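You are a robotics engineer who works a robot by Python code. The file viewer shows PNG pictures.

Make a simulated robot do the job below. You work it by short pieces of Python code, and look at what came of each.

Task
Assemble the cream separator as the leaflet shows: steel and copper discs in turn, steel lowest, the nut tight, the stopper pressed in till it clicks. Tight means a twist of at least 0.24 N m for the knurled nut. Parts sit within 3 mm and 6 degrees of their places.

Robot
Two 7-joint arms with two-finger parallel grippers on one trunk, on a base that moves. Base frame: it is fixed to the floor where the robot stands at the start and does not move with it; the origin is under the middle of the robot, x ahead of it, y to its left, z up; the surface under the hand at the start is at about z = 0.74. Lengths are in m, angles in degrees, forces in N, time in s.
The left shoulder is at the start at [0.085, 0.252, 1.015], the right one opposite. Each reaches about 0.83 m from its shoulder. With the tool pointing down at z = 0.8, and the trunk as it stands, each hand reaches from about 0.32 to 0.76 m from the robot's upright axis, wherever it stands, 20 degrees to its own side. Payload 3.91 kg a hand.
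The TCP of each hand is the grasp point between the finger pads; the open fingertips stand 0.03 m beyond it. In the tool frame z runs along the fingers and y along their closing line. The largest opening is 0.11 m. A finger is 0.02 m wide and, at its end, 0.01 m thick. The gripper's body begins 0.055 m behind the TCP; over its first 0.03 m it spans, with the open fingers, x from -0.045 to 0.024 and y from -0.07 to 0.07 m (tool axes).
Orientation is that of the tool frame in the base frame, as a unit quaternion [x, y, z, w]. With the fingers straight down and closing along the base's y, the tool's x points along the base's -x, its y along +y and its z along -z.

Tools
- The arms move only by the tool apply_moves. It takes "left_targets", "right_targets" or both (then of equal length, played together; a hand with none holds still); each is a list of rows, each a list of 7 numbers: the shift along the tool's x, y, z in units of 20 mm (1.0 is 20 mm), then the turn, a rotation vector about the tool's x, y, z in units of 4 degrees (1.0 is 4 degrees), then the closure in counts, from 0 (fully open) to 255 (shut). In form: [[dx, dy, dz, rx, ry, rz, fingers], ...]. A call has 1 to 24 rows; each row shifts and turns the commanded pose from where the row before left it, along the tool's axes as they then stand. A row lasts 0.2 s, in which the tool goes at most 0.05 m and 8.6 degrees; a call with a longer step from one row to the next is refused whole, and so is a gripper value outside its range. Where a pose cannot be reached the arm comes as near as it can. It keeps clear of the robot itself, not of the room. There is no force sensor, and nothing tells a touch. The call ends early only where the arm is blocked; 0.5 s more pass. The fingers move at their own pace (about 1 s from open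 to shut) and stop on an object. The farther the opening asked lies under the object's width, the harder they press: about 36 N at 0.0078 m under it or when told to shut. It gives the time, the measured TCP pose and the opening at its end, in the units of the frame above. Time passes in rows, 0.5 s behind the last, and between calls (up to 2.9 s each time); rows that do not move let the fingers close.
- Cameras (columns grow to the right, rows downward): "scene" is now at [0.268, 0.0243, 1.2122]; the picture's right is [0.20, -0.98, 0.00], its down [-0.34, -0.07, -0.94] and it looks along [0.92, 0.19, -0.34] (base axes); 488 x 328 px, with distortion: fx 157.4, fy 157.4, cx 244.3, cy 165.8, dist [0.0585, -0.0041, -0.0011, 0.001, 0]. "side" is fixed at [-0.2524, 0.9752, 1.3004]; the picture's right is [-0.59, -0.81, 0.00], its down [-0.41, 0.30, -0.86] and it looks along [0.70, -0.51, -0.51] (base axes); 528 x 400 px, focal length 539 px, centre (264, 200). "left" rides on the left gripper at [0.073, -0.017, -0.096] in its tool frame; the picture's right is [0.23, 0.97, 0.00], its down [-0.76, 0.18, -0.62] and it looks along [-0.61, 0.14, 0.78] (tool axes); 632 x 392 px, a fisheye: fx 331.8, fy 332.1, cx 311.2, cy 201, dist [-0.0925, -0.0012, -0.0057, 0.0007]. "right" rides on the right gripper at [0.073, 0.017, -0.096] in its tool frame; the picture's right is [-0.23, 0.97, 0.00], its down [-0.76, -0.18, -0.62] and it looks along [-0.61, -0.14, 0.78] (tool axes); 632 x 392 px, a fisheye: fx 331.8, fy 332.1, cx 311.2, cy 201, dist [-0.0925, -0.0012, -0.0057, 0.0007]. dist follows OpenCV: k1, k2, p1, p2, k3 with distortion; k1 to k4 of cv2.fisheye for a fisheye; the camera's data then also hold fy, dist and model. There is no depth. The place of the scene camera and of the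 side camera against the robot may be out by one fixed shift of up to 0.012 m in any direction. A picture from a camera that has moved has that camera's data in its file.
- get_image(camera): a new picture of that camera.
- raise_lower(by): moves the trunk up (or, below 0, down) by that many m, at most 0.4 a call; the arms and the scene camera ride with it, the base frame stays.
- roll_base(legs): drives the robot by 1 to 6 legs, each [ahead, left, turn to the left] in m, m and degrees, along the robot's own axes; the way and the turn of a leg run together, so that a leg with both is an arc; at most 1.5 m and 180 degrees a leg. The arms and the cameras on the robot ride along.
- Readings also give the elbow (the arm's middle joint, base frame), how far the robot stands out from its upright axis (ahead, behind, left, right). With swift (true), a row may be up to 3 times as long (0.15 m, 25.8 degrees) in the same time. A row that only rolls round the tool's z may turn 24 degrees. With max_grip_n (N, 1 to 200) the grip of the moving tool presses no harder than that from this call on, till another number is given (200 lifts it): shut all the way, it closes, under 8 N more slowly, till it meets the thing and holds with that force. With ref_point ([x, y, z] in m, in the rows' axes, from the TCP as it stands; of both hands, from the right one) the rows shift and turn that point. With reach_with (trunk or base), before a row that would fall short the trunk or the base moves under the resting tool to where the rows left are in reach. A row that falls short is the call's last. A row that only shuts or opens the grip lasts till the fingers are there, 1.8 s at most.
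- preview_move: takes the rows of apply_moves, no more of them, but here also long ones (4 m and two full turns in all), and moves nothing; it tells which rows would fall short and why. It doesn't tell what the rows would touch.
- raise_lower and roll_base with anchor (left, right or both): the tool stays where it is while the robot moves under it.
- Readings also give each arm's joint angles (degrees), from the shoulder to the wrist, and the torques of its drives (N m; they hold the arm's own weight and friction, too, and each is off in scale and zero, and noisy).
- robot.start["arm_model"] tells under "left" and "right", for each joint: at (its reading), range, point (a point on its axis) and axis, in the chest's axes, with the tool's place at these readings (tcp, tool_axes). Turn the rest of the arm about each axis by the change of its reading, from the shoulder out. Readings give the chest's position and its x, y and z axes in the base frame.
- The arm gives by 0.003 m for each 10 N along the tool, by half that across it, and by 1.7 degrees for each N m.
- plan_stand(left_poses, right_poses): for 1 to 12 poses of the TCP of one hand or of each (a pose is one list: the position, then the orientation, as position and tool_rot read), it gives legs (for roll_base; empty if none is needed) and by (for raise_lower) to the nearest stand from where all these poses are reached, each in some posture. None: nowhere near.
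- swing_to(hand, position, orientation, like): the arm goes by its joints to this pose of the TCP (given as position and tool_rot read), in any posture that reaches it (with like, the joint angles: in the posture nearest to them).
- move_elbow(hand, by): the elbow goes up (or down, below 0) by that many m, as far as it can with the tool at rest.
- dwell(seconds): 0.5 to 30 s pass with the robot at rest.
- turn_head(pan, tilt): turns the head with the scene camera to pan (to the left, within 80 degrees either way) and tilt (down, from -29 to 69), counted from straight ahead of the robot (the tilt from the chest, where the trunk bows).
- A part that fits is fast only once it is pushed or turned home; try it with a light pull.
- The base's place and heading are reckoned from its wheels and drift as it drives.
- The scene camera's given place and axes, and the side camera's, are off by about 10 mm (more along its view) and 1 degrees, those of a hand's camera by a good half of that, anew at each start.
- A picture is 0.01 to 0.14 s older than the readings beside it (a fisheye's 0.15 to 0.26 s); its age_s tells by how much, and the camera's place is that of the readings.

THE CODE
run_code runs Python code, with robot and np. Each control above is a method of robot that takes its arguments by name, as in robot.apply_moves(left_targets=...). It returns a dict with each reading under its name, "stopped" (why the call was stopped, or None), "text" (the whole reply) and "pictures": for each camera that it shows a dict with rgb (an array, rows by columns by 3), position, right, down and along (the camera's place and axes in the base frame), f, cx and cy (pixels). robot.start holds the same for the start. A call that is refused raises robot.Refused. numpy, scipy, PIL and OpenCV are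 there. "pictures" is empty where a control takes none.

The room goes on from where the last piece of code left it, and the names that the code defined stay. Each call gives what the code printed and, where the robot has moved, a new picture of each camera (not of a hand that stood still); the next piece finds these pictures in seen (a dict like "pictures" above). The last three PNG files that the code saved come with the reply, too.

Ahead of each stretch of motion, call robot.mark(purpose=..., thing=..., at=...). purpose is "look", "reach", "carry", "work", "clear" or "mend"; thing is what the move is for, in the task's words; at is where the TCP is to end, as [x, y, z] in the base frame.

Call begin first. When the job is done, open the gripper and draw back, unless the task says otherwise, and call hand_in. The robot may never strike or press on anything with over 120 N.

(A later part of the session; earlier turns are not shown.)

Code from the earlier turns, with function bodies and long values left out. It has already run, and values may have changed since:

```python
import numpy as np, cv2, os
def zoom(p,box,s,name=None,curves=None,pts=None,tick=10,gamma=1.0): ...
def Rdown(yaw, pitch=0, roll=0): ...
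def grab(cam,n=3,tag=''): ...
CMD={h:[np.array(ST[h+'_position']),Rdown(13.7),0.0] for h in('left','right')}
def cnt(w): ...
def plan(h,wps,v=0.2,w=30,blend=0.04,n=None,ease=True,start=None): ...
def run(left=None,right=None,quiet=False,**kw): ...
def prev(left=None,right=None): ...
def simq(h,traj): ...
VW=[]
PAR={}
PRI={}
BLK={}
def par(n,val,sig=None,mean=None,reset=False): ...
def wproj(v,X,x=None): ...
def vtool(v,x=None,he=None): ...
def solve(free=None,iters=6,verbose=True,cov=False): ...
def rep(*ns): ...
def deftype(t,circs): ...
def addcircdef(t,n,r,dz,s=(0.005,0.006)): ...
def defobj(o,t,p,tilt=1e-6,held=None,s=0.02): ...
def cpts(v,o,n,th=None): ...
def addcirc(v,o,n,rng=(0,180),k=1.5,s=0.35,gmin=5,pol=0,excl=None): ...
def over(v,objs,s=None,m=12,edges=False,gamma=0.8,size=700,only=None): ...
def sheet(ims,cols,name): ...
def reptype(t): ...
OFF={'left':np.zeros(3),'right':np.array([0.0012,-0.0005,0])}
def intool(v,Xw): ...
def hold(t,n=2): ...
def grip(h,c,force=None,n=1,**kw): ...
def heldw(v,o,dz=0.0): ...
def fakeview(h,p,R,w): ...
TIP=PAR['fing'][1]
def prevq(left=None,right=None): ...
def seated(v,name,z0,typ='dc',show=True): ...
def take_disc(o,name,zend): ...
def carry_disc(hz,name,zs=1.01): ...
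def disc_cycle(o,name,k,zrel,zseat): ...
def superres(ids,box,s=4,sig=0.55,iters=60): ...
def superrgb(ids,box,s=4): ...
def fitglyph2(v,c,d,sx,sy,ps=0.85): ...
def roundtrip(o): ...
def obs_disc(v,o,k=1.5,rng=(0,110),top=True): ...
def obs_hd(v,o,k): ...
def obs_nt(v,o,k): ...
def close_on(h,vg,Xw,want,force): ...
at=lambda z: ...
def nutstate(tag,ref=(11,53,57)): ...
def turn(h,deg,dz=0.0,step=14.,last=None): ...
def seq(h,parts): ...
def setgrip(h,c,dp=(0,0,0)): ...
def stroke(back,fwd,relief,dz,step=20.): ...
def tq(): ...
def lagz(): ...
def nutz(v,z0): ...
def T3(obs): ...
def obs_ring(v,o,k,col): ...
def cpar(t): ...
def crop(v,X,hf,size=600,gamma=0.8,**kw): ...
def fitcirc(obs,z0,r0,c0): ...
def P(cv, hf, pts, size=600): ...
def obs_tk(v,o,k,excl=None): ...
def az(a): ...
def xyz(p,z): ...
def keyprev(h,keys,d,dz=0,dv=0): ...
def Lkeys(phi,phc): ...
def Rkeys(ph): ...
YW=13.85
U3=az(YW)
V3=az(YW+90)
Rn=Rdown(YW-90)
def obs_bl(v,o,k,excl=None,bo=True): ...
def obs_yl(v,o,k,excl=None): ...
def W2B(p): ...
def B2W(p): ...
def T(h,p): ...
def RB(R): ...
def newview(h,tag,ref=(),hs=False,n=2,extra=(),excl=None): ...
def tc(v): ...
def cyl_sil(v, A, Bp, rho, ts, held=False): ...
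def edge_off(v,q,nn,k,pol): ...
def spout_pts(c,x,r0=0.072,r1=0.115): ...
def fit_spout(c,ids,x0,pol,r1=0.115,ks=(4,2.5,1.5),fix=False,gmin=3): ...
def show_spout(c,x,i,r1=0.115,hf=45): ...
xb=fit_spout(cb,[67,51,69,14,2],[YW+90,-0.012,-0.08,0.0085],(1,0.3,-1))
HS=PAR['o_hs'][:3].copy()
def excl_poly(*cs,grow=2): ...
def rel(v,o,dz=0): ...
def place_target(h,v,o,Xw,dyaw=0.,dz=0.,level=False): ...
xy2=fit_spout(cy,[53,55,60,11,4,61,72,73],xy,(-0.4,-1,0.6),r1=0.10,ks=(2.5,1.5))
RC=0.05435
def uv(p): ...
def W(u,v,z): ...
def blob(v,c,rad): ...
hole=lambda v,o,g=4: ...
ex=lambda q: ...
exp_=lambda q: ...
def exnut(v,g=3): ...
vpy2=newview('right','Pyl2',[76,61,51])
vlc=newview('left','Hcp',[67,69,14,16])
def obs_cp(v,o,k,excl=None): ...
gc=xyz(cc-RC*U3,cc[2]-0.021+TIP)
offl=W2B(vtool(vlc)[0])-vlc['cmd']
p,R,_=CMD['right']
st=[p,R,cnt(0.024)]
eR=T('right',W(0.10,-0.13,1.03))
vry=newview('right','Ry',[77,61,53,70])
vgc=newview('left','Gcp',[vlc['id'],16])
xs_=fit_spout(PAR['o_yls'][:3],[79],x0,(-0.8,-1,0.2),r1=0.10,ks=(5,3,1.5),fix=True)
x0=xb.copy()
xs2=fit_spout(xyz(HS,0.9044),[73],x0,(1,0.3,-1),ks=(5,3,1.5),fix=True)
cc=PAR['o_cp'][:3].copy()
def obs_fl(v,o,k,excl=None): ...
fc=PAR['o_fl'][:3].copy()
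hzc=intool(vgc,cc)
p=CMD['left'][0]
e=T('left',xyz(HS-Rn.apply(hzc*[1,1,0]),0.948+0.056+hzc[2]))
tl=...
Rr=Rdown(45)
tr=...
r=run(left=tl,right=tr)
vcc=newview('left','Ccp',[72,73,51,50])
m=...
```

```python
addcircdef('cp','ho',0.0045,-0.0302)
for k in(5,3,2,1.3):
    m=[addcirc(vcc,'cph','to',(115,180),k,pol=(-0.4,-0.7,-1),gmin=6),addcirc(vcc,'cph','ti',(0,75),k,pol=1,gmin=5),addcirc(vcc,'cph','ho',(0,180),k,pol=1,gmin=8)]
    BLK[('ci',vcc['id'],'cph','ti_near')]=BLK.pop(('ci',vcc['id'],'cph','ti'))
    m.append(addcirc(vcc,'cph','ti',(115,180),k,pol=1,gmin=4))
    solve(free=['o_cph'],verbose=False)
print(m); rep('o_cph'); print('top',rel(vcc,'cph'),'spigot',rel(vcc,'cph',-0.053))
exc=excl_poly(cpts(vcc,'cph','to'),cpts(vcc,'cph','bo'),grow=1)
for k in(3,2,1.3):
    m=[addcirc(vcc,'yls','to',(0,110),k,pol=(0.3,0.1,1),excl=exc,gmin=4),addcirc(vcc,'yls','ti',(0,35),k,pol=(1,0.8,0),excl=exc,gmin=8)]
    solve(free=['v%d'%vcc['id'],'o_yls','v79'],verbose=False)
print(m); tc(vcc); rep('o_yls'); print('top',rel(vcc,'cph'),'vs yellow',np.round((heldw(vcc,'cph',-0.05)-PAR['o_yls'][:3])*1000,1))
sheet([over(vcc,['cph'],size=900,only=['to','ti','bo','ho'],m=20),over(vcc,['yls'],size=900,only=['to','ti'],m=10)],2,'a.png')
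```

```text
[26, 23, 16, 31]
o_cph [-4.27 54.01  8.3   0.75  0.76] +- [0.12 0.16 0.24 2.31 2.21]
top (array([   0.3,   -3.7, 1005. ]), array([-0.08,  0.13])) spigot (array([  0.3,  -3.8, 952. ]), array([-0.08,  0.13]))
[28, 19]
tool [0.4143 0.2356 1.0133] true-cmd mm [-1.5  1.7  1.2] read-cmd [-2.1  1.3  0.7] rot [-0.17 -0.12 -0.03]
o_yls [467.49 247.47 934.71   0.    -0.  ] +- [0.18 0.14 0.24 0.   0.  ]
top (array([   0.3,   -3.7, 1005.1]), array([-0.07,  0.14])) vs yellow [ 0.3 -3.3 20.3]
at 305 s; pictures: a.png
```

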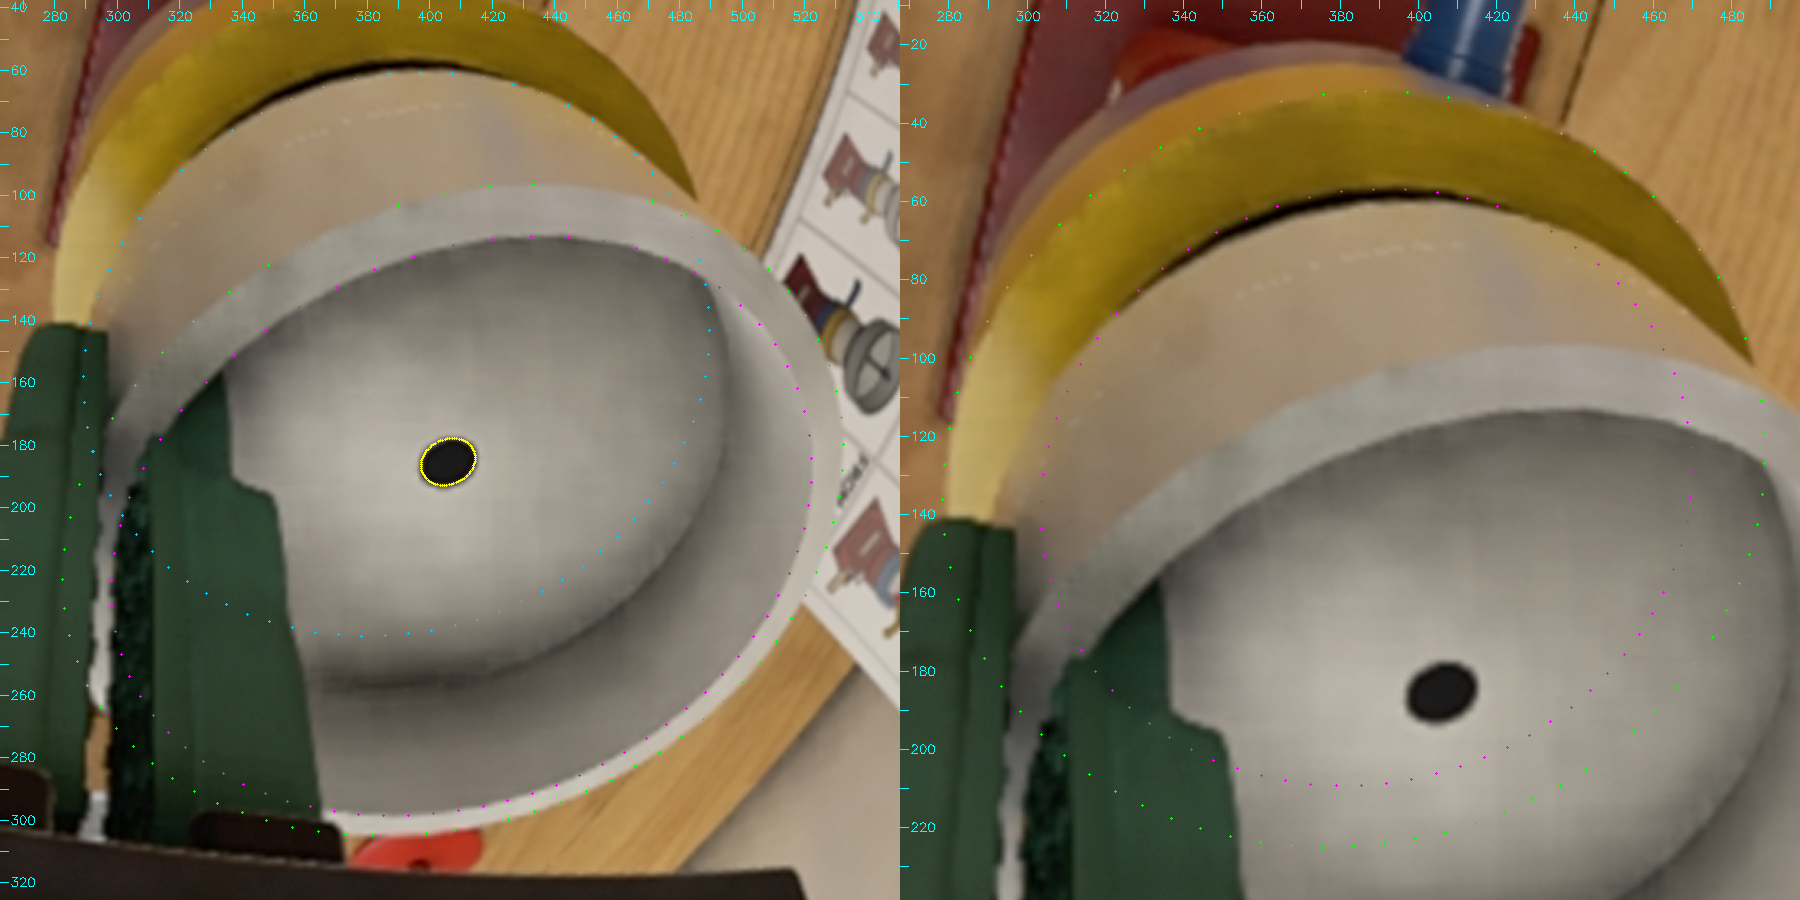

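```python
e=CMD['left'][0]+np.array([-0.0003,0.0035,-0.0207])
robot.mark(purpose='carry',thing='white cup',at=[float(a) for a in e])
r=run(left=hold(plan('left',[(e+[0,0,0.014],),(e,)],v=[0.016,0.022],blend=0.002),2)); assert not r['stopped']
vpc=newview('left','Pcp',[81,72,51,50])
defobj('cpp','cp',PAR['o_cph'][:3],tilt=0.05,held='left',s=0.003)
def obs_cpheld(v,o,k):
    m=[addcirc(v,o,'to',(115,180),k,pol=(-0.4,-0.7,-1),gmin=6),addcirc(v,o,'ti',(0,75),k,pol=1,gmin=5),addcirc(v,o,'ho',(0,180),k,pol=1,gmin=8)]
    if ('ci',v['id'],o,'ti') in BLK: BLK[('ci',v['id'],o,'ti_near')]=BLK.pop(('ci',v['id'],o,'ti'))
    return m+[addcirc(v,o,'ti',(115,180),k,pol=1,gmin=4)]
for k in(3,2,1.3):
    m=obs_cpheld(vpc,'cpp',k); m.append(addcirc(vpc,'yls','to',(0,70),k,pol=(0.3,0.1,1),gmin=4,excl=excl_poly(cpts(vpc,'cph','to'),cpts(vpc,'cph','bo'),grow=1)))
    solve(free=['o_cpp','v%d'%vpc['id']],verbose=False)
print(m); tc(vpc); rep('o_cph','o_cpp'); print('top',rel(vpc,'cpp'),'vs yellow',np.round((heldw(vpc,'cpp',-0.05)-PAR['o_yls'][:3])*1000,1))
sd=grab('side',3)
sheet([over(vpc,['cpp'],size=900,only=['to','ti','bo','ho'],m=30),cv2.resize(zoom(sd,(300,55,410,165),8),(900,900))],2,'a.png')
```

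```text
left cmd [0.4164 0.2382 0.9913] read-cmd mm [-1.8  2.3  0.7] rot [-0.16 -0.02 -0.12] w 0.0039 
    q [122.1, 13.6, -85.2, 123.3, 97.3, -92.1, 20.2] tau [16.05, 0.69, 8.34, -0.71, 0.09, -0.09, -0.1]
t 306.5 rows 9 chest [0.1538, 0.1741, 1.1432]
view 82 Pcp
matches [50, 31, 42, 32] tool [0.4137 0.24   0.9912] true-cmd mm [-1.8  2.6 -0.2] read-cmd [-2.1  2.2  0.8] rot [-0.18 -0.13 -0.05]
[24, 23, 16, 31, 33]
tool [0.4138 0.2396 0.9912] true-cmd mm [-1.6  2.1 -0.1] read-cmd [-2.1  2.2  0.8] rot [-0.1  -0.08 -0.04]
o_cph [-4.27 54.01  8.3   0.75  0.76] +- [0.12 0.16 0.24 2.31 2.21]
o_cpp [-4.26 54.    8.25  1.07  0.66] +- [0.12 0.16 0.25 2.38 2.29]
top (array([ -0.1,   0.3, 983. ]), array([-0.01,  0.08])) vs yellow [-0.2  0.8 -1.7]
at 307 s; pictures: scene, left, side, a.png
```

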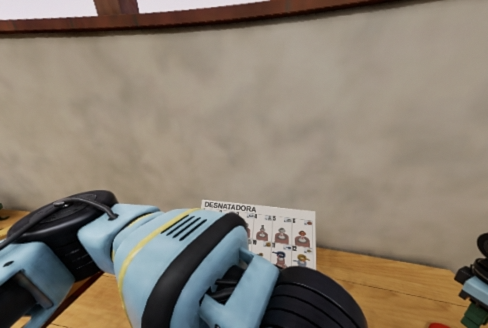

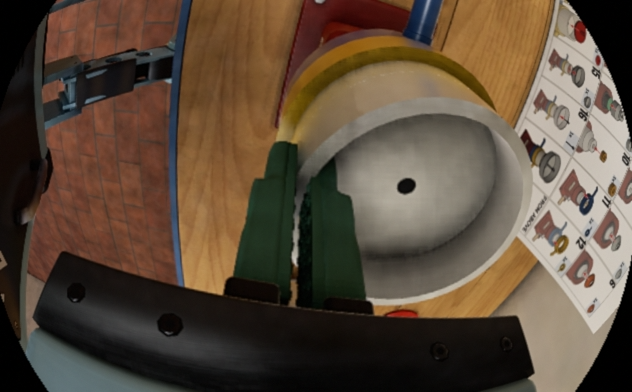

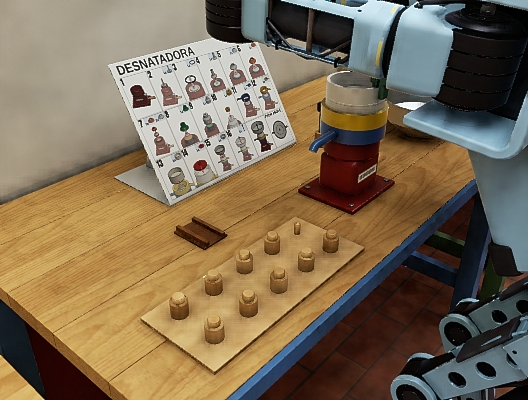

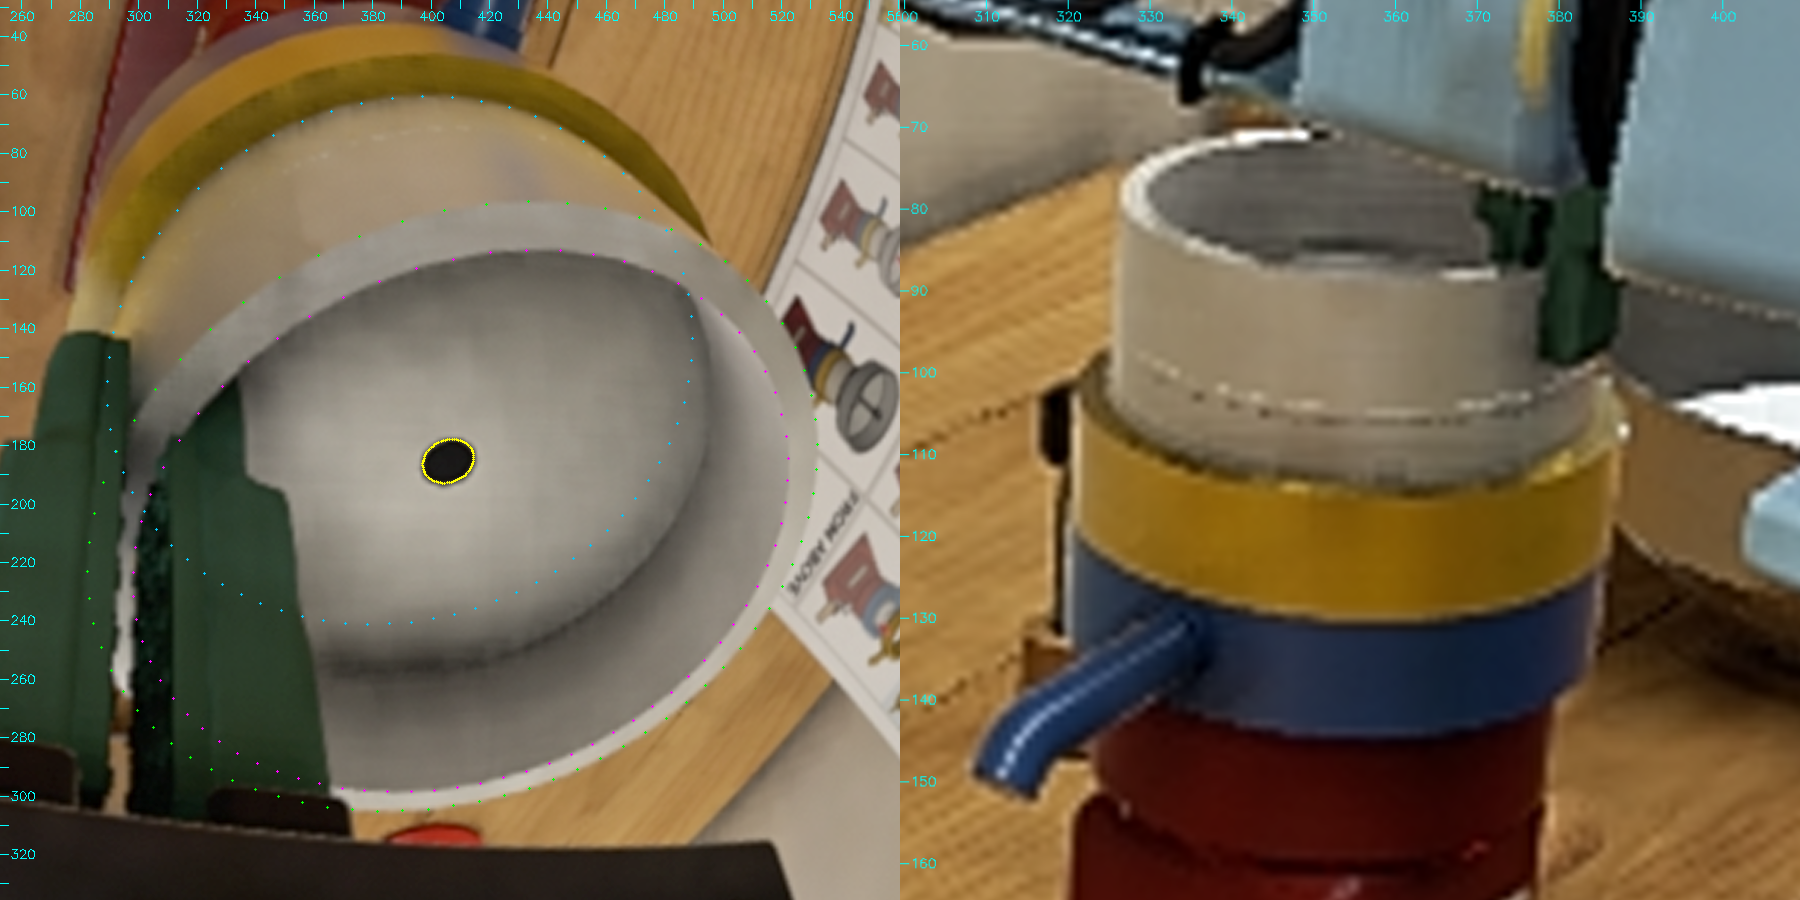

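```python
vrf=newview('right','Hfl',[70,68,15])
for k in(3,2,1.3):
    m=obs_fl(vrf,'fl',k); solve(free=['o_fl','v%d'%vrf['id']]+cpar('fl'),verbose=False)
print(m); rep('o_fl'); reptype('fl'); fc=PAR['o_fl'][:3].copy(); tc(vrf)
Rw=Rdown(YW-90,50); pw=W(0.0,0.215,1.05)
p,R,_=CMD['left']; st=[p,R,cnt(0.018)]
tl=hold([tuple(st)]*3+plan('left',[(p+[0,0,0.03],),(xyz(p,1.065),),(T('left',W(-0.03,0.12,1.07)),Rdown(YW-90,22),cnt(0.07)),(T('left',pw),RB(Rw),0.)],v=[0.07,0.12,0.16,0.16],w=32,blend=[0.002,0.02,0.05],start=st),2)
print(len(tl)); prev(left=tl); print(simq('left',tl)[::3])
fv=fakeview('left',pw,Rw,0.11); img=np.zeros((392,632,3),np.uint8); img[:]=VW[0]['rgb']
th=np.linspace(0,2*np.pi,200)
for rr,z in((0.058,0.983),(0.066,0.934),(0.066,0.874),(0.11,1.072),(0.105,1.023),(0.11,1.09),(0.011,1.11)):
    q=wproj(fv,np.stack([HS[0]+rr*np.cos(th),HS[1]+rr*np.sin(th),np.full_like(th,z)],-1))
    for a in q: cv2.circle(img,(int(a[0]),int(a[1])),1,(0,255,255),-1)
sheet([cv2.resize(img,(967,600)),np.pad(over(vrf,['fl'],size=600),((0,0),(0,367),(0,0)))],2,'a.png')
```

```text
view 83 Hfl
matches [21, 16, 22] tool [ 0.8093 -0.1308  0.8709] true-cmd mm [-0.8  2.7  1.3] read-cmd [0.2 2.2 0.8] rot [-0.23  0.1   0.1 ]
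[57, 9, 8]
o_fl [ 810.03 -132.32  747.21    0.     -0.  ] +- [0.1  0.09 0.16 0.   0.  ]
c_fl_to [46.78 -0.  ] +- [0.11 0.  ]
c_fl_kt [ 7.37 15.97] +- [0.14 0.25]
c_fl_kb [7.89 3.46] +- [0.15 0.25]
tool [ 0.8093 -0.1306  0.8708] true-cmd mm [-0.9  2.9  1.2] read-cmd [0.2 2.2 0.8] rot [-0.24  0.09  0.09]
18
left 18 every row is in reach
[[122.   13.  -85.  123.   97.  -92.   20.    0. ]
 [123.   13.  -85.  123.   98.  -93.   20.    0.1]
 [128.   13.  -79.  120.  106.  -96.   19.    0. ]
 [121.   37.  -69.  132.  106.  -89.    8.    0. ]
 [106.   62.  -59.  135.  111.  -75.  -16.    0. ]
 [ 93.   78.  -55.  130.  126.  -63.  -44.    0. ]]
at 307 s; pictures: scene, side, a.png
```

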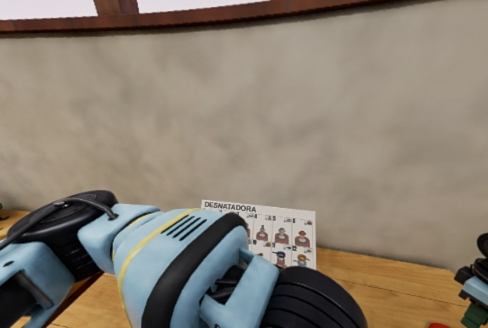

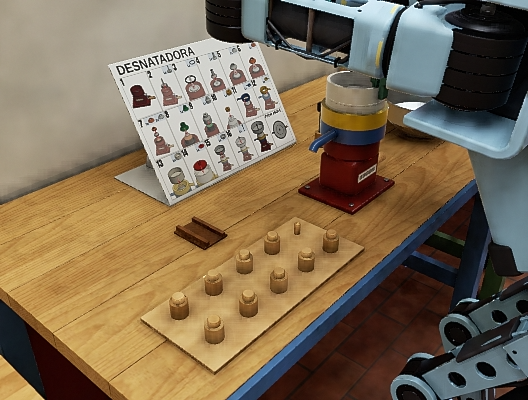

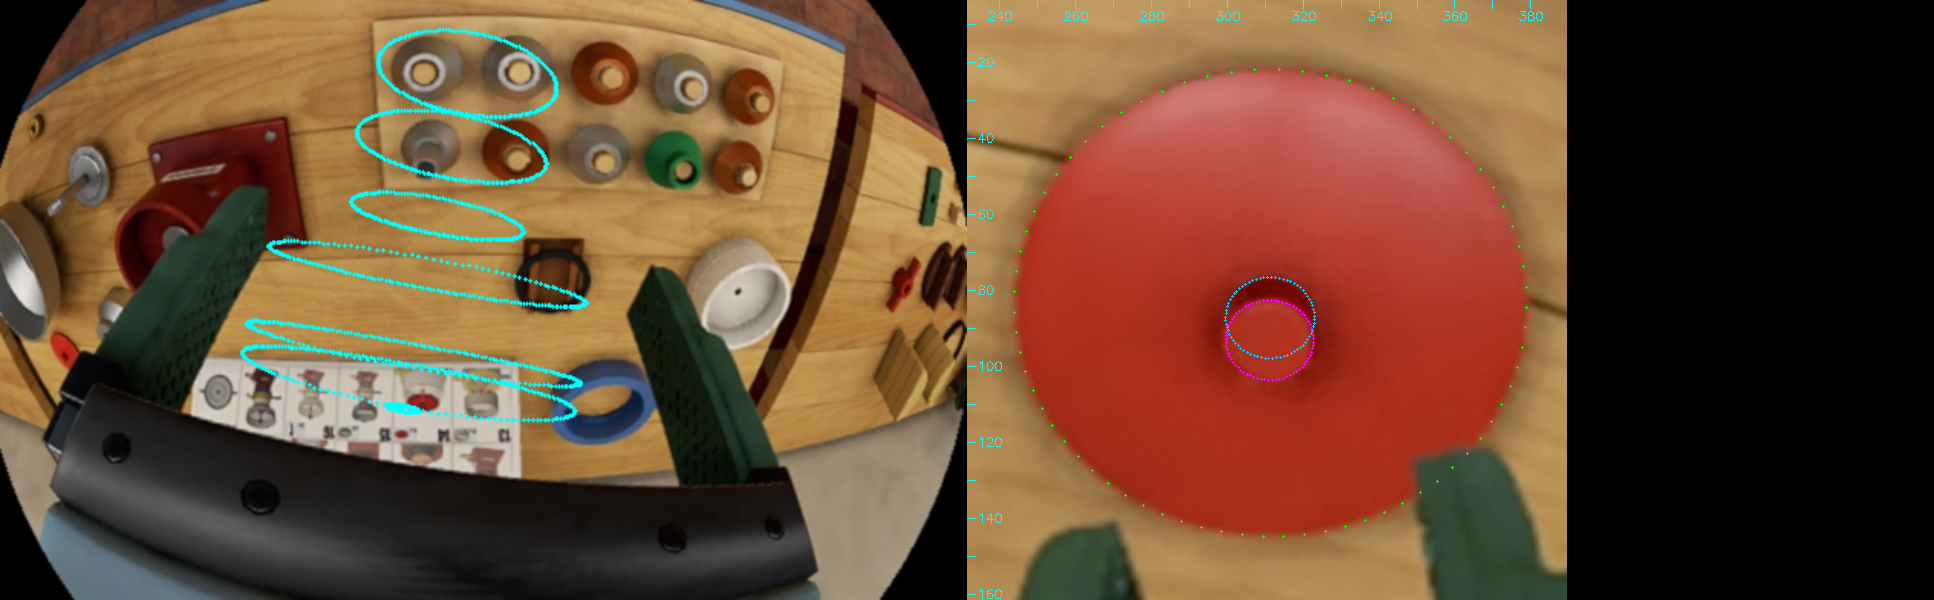

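```python
OFF['right']=np.array([-0.0008,0.0023,0.0008])
gf=xyz(fc,0.7526+TIP); e=T('right',gf)
tr=hold(plan('right',[(e+[0,0,0.04],RB(Rr)),(e,)],v=[0.05,0.045],blend=0.002),2); prevq(right=tr)
robot.mark(purpose='clear',thing='white cup (the right hand reaches for the red float meanwhile)',at=[float(a) for a in pw])
r=run(left=tl,right=tr); assert not r['stopped']
vgf=newview('right','Gfl',[83,70])
for k in(4,2,1.3):
    m=obs_fl(vgf,'fl',k); solve(free=['v%d'%vgf['id'],'o_fl','v83']+cpar('fl'),verbose=False)
print(m); tc(vgf); rep('o_fl'); reptype('fl'); fc=PAR['o_fl'][:3].copy(); print('centre in tool',intool(vgf,fc)*1000)
vw=newview('left','Watch',[])
defobj('cps','cp',heldw(vpc,'cpp'),s=0.002)
sheet([over(vgf,['fl'],size=900),over(vw,['cps','yls','bls'],size=900,only=['to','ti','bo'])],2,'a.png')
```

```text
left cmd [0.4183 0.4561 1.05  ] read-cmd mm [-3.1  2.9 -1.2] rot [-0.17 -0.33  0.01] w 0.11 
    q [91.3, 78.5, -54.1, 130.5, 125.9, -62.5, -44.3] tau [9.42, 5.0, 7.63, 0.26, 0.52, 0.52, -0.04]
right cmd [ 0.8123 -0.1333  0.7821] read-cmd mm [-1.   2.1  2. ] rot [-0.26  0.02  0.1 ] w 0.0314 
    q [99.3, 42.9, -86.3, 49.2, 85.4, -75.3, -25.0] tau [18.7, 3.07, 5.89, 0.14, -0.03, 0.0, -0.13]
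t 310.5 rows 18 chest [0.1537, 0.1741, 1.1427]
view 84 Gfl
matches [27, 10] tool [ 0.8101 -0.1329  0.7834] true-cmd mm [-0.8  1.7  1.3] read-cmd [0.4 1.3 1.2] rot [-0.23  0.1   0.08]
[33, 13, 11]
tool [ 0.8101 -0.1329  0.7834] true-cmd mm [-0.7  1.7  1.2] read-cmd [0.4 1.3 1.2] rot [-0.24  0.14  0.08]
o_fl [ 810.01 -132.29  747.33    0.     -0.  ] +- [0.09 0.08 0.14 0.   0.  ]
c_fl_to [46.76 -0.  ] +- [0.09 0.  ]
c_fl_kt [ 7.36 15.88] +- [0.1  0.22]
c_fl_kb [7.93 3.31] +- [0.11 0.24]
centre in tool [-0.527   0.5202 36.0298]
view 85 Watch
matches [] tool [0.4141 0.4577 1.0494] true-cmd mm [-3.6  2.5 -0.6] read-cmd [-3.6  2.5 -0.6] rot [-0.09 -0.43 -0.02]
at 310 s; pictures: scene, right, left, side, a.png
```

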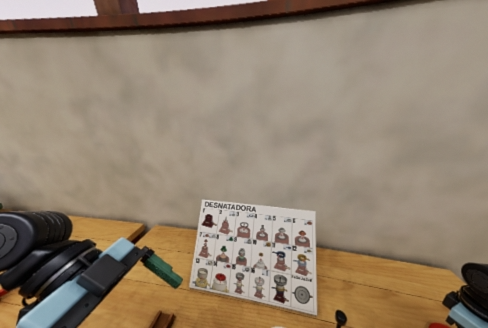

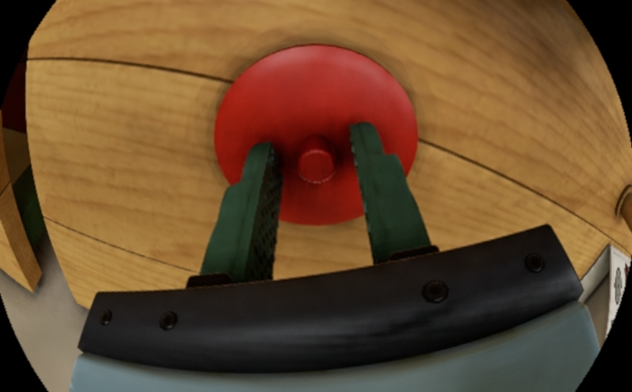

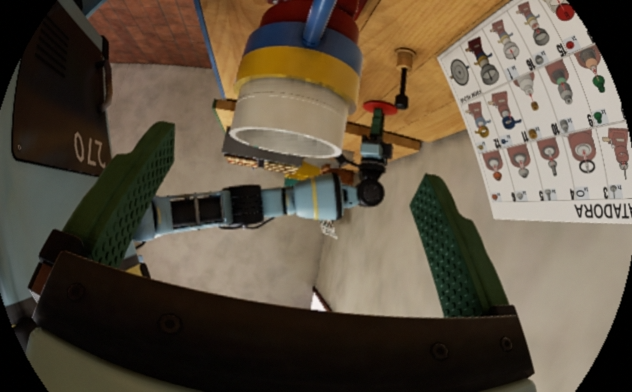

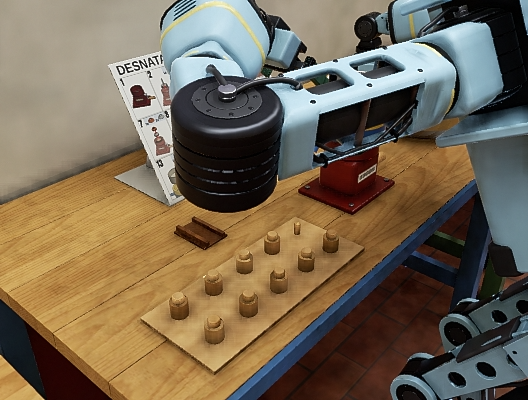

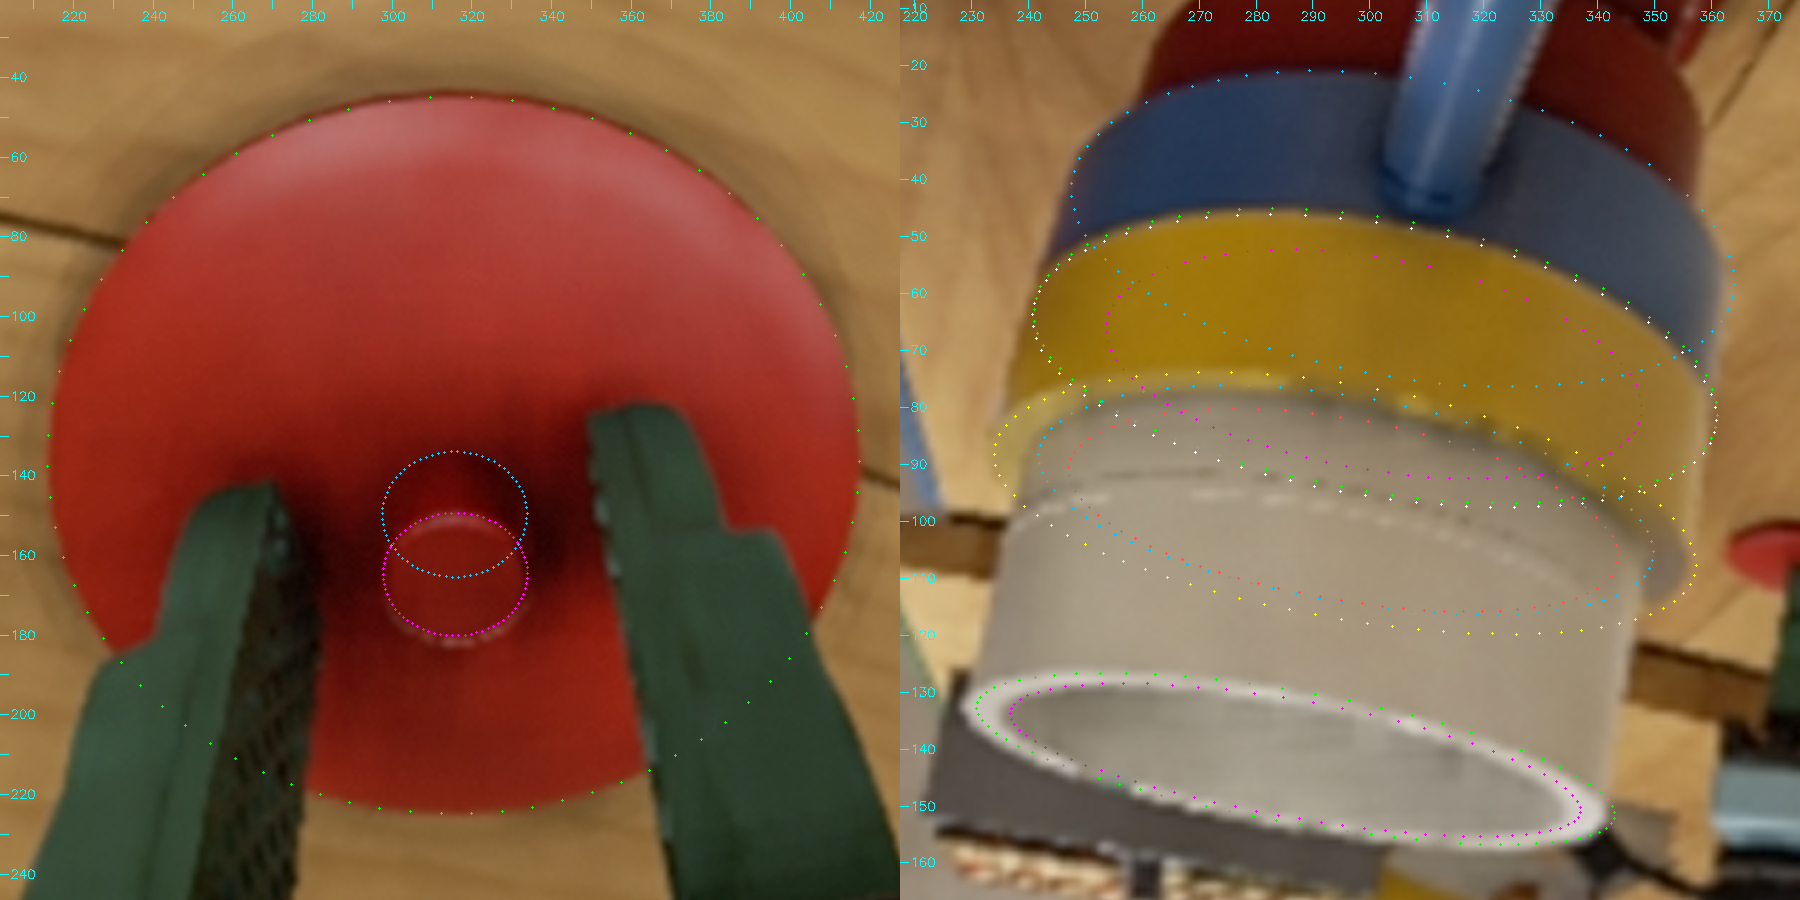

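```python
hzf=intool(vgf,fc)
r=grip('right',255,force=15); print('width',r['right_grip_width'])
assert 0.011<r['right_grip_width']<0.018
p=CMD['right'][0]; OFF['right']=np.array([-0.0007,0.002,0.0005]); CC=xyz(HS+[0,-0.0002,0],0.983)
e=T('right',xyz(CC-Rr.apply([hzf[0],0,0]),0.990+0.0078+hzf[2]))
robot.mark(purpose='carry',thing='red float',at=[float(a) for a in xyz(e,0.997)])
tr=hold(plan('right',[(p+[0,0,0.10],),(xyz(e+(p-e)*0.33,1.045),),(xyz(e,1.056),),(e,)],v=[0.14,0.22,0.18,0.06],blend=[0.05,0.08,0.012]),2)
print(len(tr)); prevq(right=tr)
r=run(right=tr); assert not r['stopped']
vcf=newview('right','Cfl',[53,55,60,79])
defobj('flh','fl',hzf*[1,0,1],tilt=0.05,held='right',s=0.003); PRI['o_flh'][1][2]=0.0007
for k in(4,2.5,1.3):
    m=[addcirc(vcf,'flh','to',(0,180),k,pol=(0,1,1),gmin=6),addcirc(vcf,'flh','kt',(0,50),k,pol=(-1,-0.5,-0.5),gmin=3)]
    solve(free=['o_flh'],verbose=False)
print(m); rep('o_flh'); print('top',rel(vcf,'flh'))
sheet([over(vcf,['flh'],size=900,m=30),over(vcf,['cps','yls'],size=900,only=['to','ti'],m=10)],2,'a.png')
```

```text
right cmd [ 0.8123 -0.1333  0.7821] read-cmd mm [-0.9  2.1  2. ] rot [-0.19  0.17  0.1 ] w 0.0147 
    q [99.3, 43.0, -86.2, 49.2, 85.4, -75.3, -25.0] tau [18.25, 2.99, 6.06, 0.54, 0.06, 0.1, -0.1]
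t 311.8 rows 1 chest [0.1538, 0.1741, 1.1427]
width 0.0147
22
right cmd [0.4686 0.2463 1.0333] read-cmd mm [1.7 4.3 0.2] rot [-0.19  0.17  0.1 ] w 0.0147 
    q [125.9, 14.5, -82.2, 112.3, 101.7, -96.1, 67.5] tau [15.11, 1.05, 8.46, -1.0, 0.0, 0.03, -0.11]
t 316.3 rows 22 chest [0.1535, 0.1748, 1.1419]
view 86 Cfl
matches [107, 77, 81, 27] tool [0.4681 0.2498 1.0342] true-cmd mm [0.3 4.3 0.8] read-cmd [1.1 4.5 0.2] rot [-0.22  0.15  0.11]
[45, 7]
o_flh [-0.65  0.29 36.27  8.84 -1.04] +- [0.12 0.09 0.16 4.22 3.03]
top (array([  0.8,   2.3, 997.9]), array([-0.26,  0.54]))
at 316 s; pictures: scene, right, side, a.png
```

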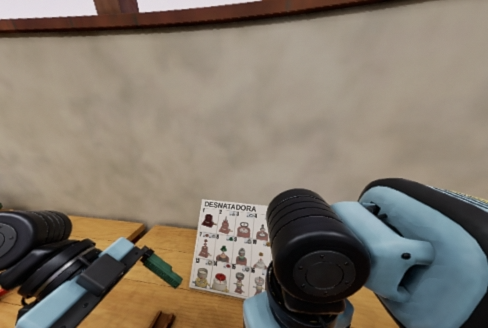

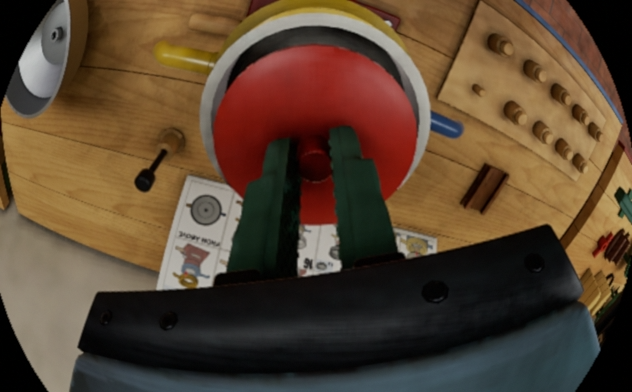

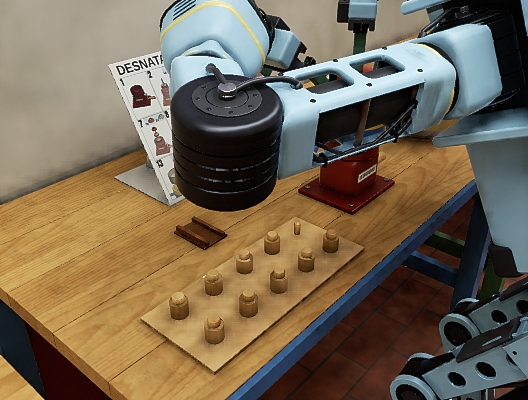

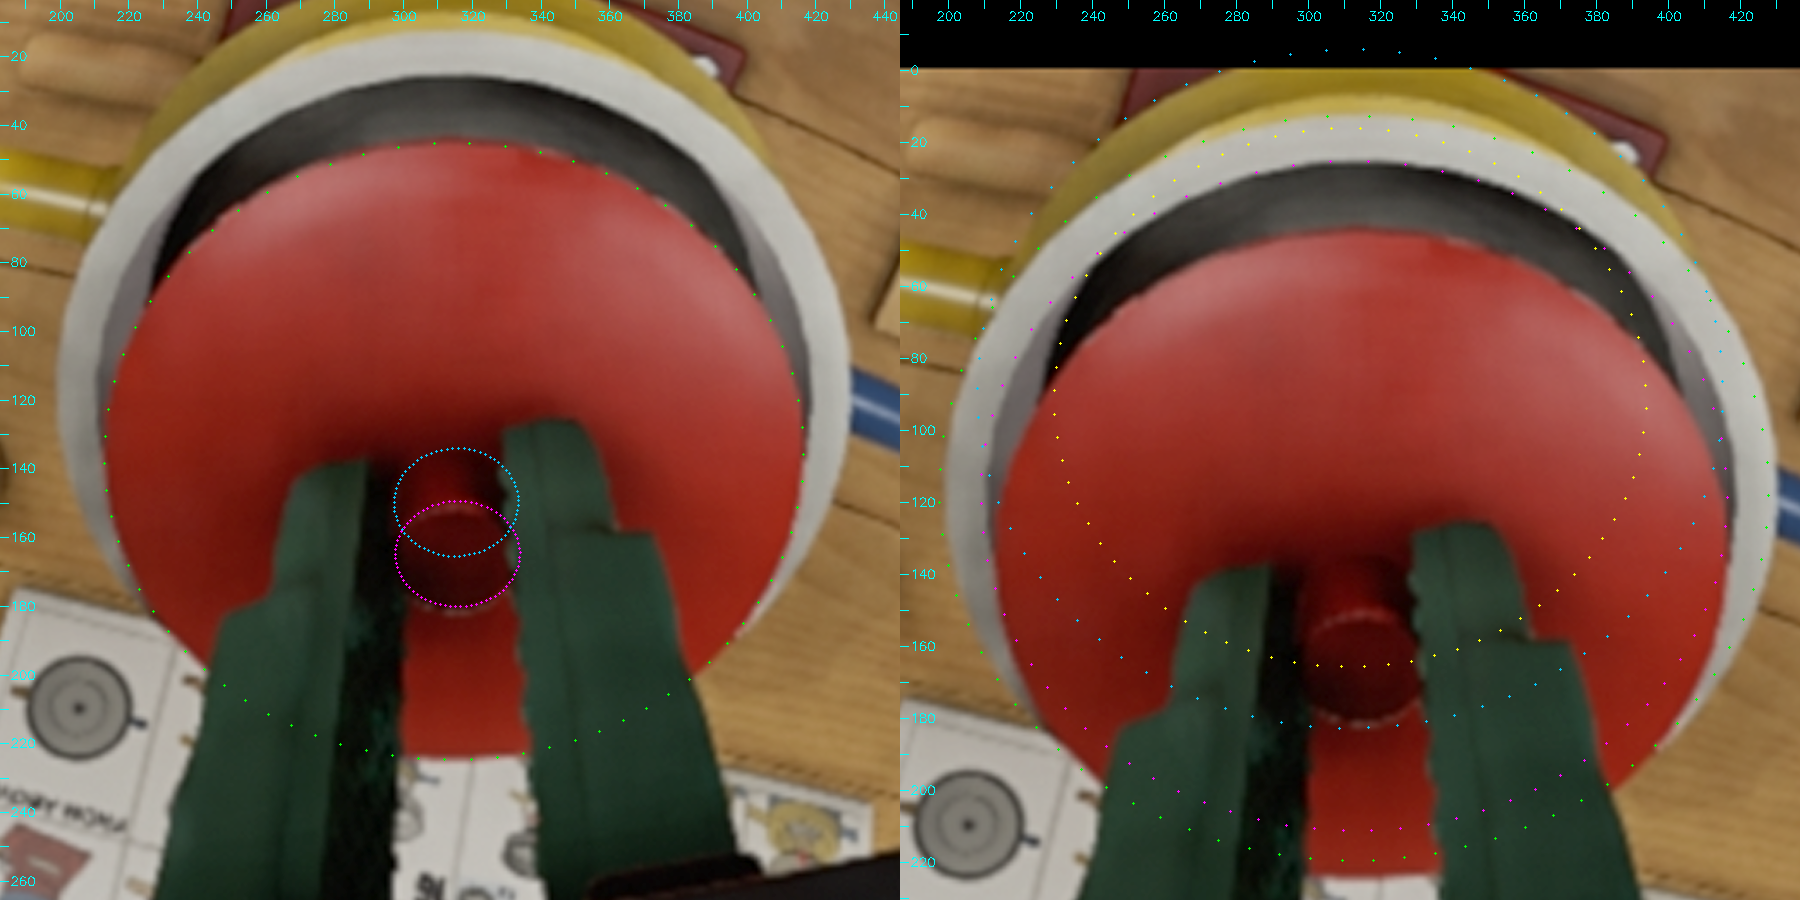

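```python
exf=excl_poly(cpts(vcf,'flh','to'),grow=4)
for k in(4,2.5,1.3):
    m=[addcirc(vcf,'cps','to',(25,180),k,pol=(-0.2,-0.5,-1),excl=exf,gmin=6),addcirc(vcf,'cps','ti',(0,180),k,pol=1,excl=exf,gmin=6)]
    m+=[addcirc(vw,'cps','to',(70,180),k,pol=-1,gmin=6),addcirc(vw,'cps','ti',(0,180),k,pol=1,gmin=4),addcirc(vw,'yls','bo',(0,65),k,pol=(-1,-0.6,0.8),gmin=6),addcirc(vw,'bls','bo',(0,65),k,pol=(0.6,-0.5,-1),gmin=6)]
    solve(free=['o_cps','v85','v86'],verbose=False)
print(m); rep('o_cps'); tc(vcf); tc(vw); CC=PAR['o_cps'][:3].copy()
print('float vs cup',np.round((heldw(vcf,'flh')-CC)*1000,1))
e,Re=place_target('right',vcf,'flh',CC+[0,0,-0.0302+0.0078+0.0002]); print(e-CMD['right'][0])
robot.mark(purpose='carry',thing='red float',at=[float(a) for a in e])
r=run(right=hold(plan('right',[(e+[0,0,0.028],),(e+[0,0,0.008],),(e,)],v=[0.03,0.04,0.022],blend=0.002),2)); assert not r['stopped']
vpf=newview('right','Pfl',[86,53,55,60])
defobj('flp','fl',PAR['o_flh'][:3],tilt=0.05,held='right',s=0.002); PRI['o_flp'][1][2]=0.0007
for k in(4,2.5,1.3):
    m=[addcirc(vpf,'cps','to',(25,180),k,pol=(-0.2,-0.5,-1),gmin=6),addcirc(vpf,'cps','ti',(0,75),k,pol=1,gmin=6),addcirc(vpf,'flp','to',(75,180),k,pol=(0,1,1),gmin=4),addcirc(vpf,'flp','kt',(0,50),k,pol=(-1,-0.5,-0.5),gmin=3)]
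    solve(free=['o_cps','v85','v86','v%d'%vpf['id'],'o_flp'],verbose=False)
print(m); rep('o_cps','o_flh','o_flp'); tc(vpf); CC=PAR['o_cps'][:3].copy(); print('float vs cup',np.round((heldw(vpf,'flh')-CC)*1000,1))
sheet([over(vpf,['flh','cps'],size=900,m=10,only=['to','ti','kt']),over(vw,['cps','yls','bls'],size=900,only=['to','ti','bo'])],2,'a.png')
```

```text
[61, 53, 49, 61, 32, 27]
o_cps [466.57 249.1  984.08   0.    -0.  ] +- [0.11 0.17 0.17 0.   0.  ]
tool [0.4681 0.2497 1.0342] true-cmd mm [0.3 4.3 0.9] read-cmd [1.1 4.5 0.2] rot [-0.22  0.15  0.11]
tool [0.4153 0.4582 1.0496] true-cmd mm [-2.3  2.9 -0.4] read-cmd [-3.6  2.5 -0.6] rot [-0.06 -0.4   0.02]
float vs cup [ 1.7  1.2 13.9]
[-0.0017 -0.0012 -0.0361]
right cmd [0.467  0.2451 0.9973] read-cmd mm [-0.6  3.6  0.7] rot [-0.15  0.06  0.1 ] w 0.0147 
    q [122.4, 15.1, -85.1, 114.6, 97.4, -93.7, 68.5] tau [15.77, 1.05, 8.65, -0.71, 0.12, 0.03, -0.11]
t 318.2 rows 9 chest [0.1536, 0.1748, 1.1419]
view 87 Pfl
matches [155, 87, 73, 71] tool [0.4656 0.247  0.9978] true-cmd mm [-0.4  2.7  0.6] read-cmd [-0.   3.9  0.8] rot [-0.19  0.05  0.12]
[61, 51, 28, 8]
o_cps [466.54 249.09 983.82  -0.    -0.  ] +- [0.09 0.13 0.12 0.   0.  ]
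o_flh [-0.65  0.29 36.27  8.84 -1.04] +- [0.12 0.09 0.16 4.22 3.03]
o_flp [-0.58  0.19 36.01  4.49 -0.85] +- [0.16 0.08 0.21 3.69 2.97]
tool [0.4657 0.247  0.9979] true-cmd mm [-0.4  2.7  0.7] read-cmd [-0.   3.9  0.8] rot [-0.19  0.06  0.12]
float vs cup [ -0.6  -1.5 -22.2]
at 318 s; pictures: scene, right, side, a.png
```

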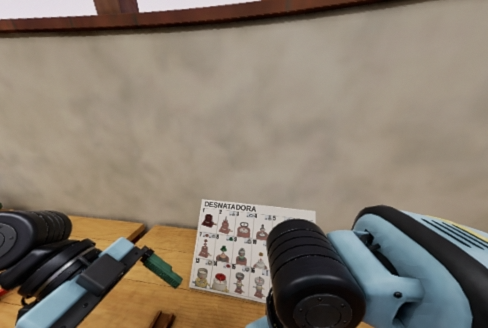

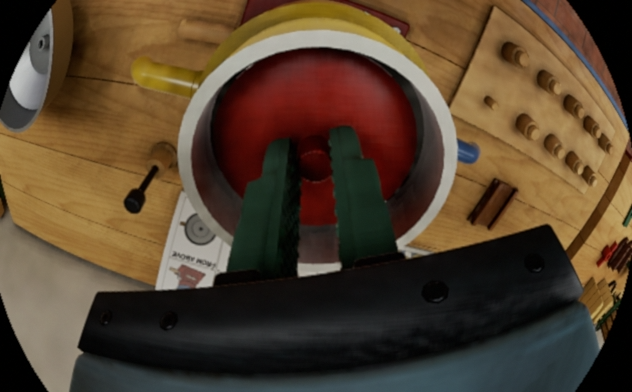

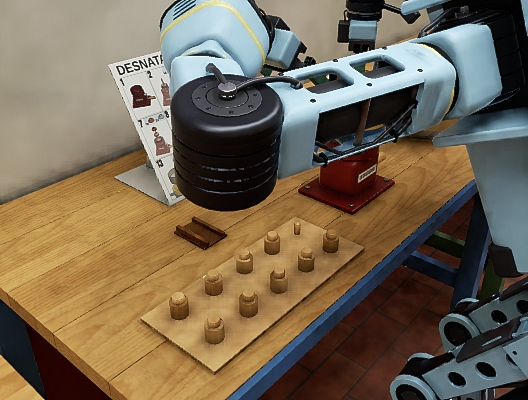

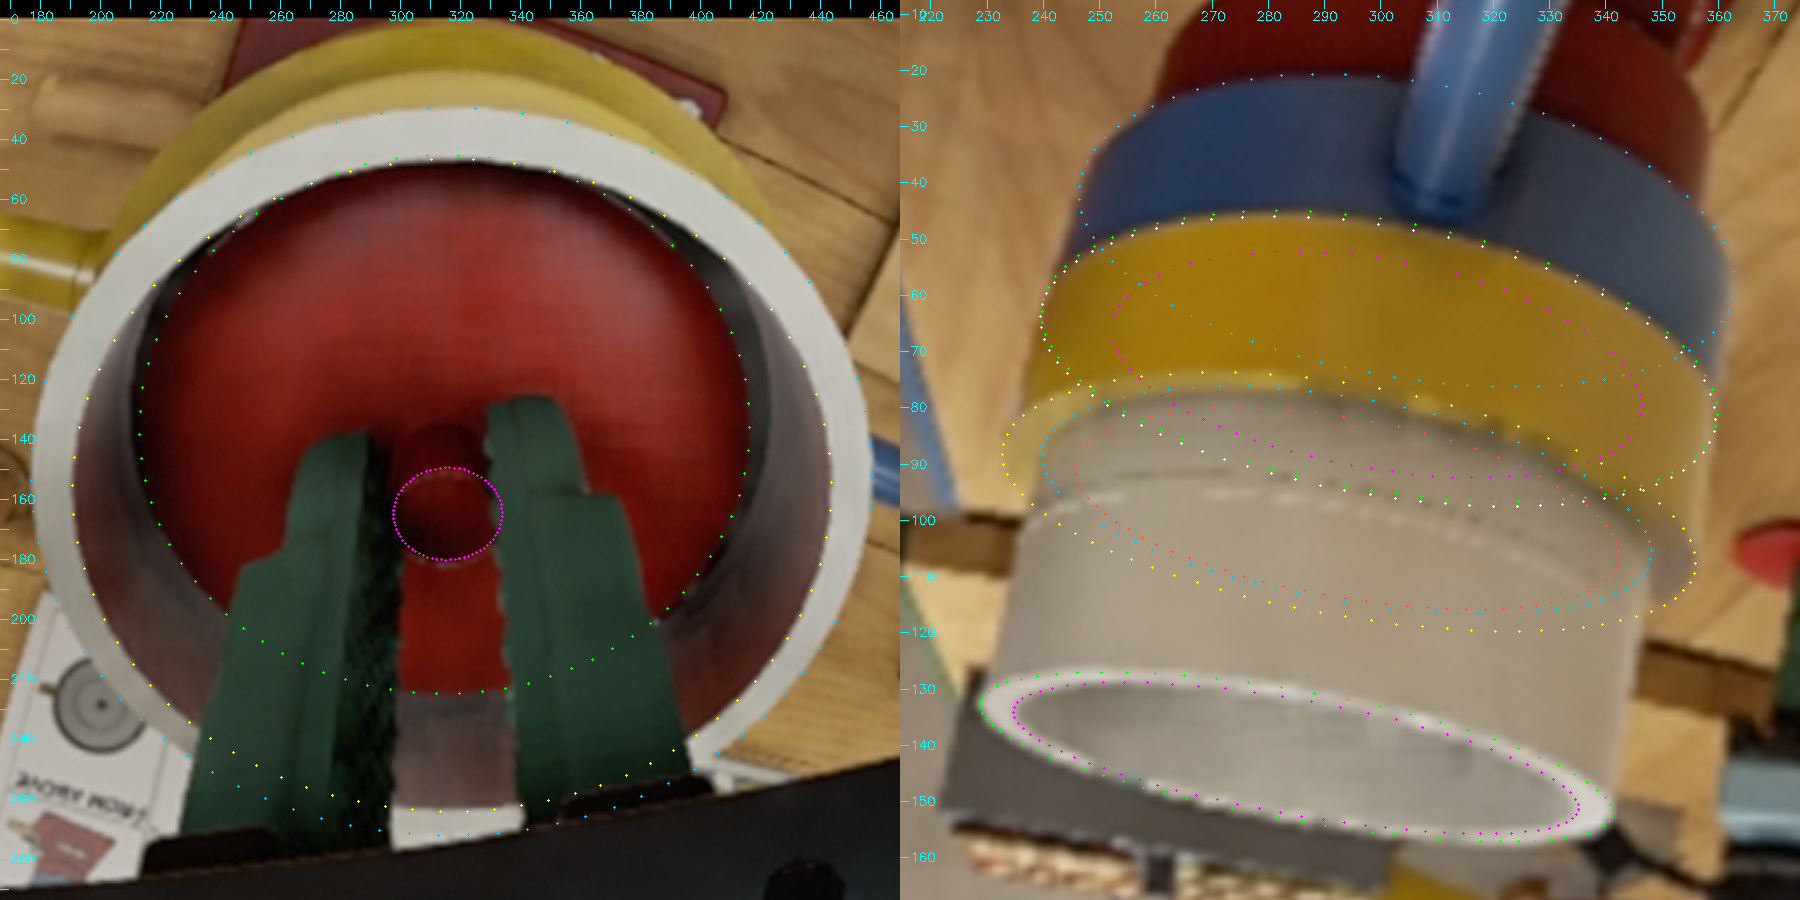

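```python
e=CMD['right'][0]+np.array([0.0009,0.0011,-0.0003]); R=CMD['right'][1]
r=run(right=[(e,R,255.)]*2,quiet=True); assert not r['stopped']
st=[e,R,cnt(0.028)]
robot.mark(purpose='clear',thing='red float',at=[float(a) for a in xyz(e,1.06)])
r=run(right=hold([tuple(st)]*3+plan('right',[(xyz(e,1.06),)],v=0.11,start=st),1)); assert not r['stopped']
```

```text
right cmd [0.4679 0.2462 1.06  ] read-cmd mm [0.5 4.7 2.3] rot [-0.15  0.06  0.2 ] w 0.0279 
    q [127.6, 14.1, -79.2, 110.8, 104.5, -98.8, 67.3] tau [15.93, 0.77, 8.57, -1.63, 0.2, -0.07, -0.08]
t 321.0 rows 8 chest [0.1536, 0.1748, 1.1419]
at 321 s; pictures: scene, right, side
```

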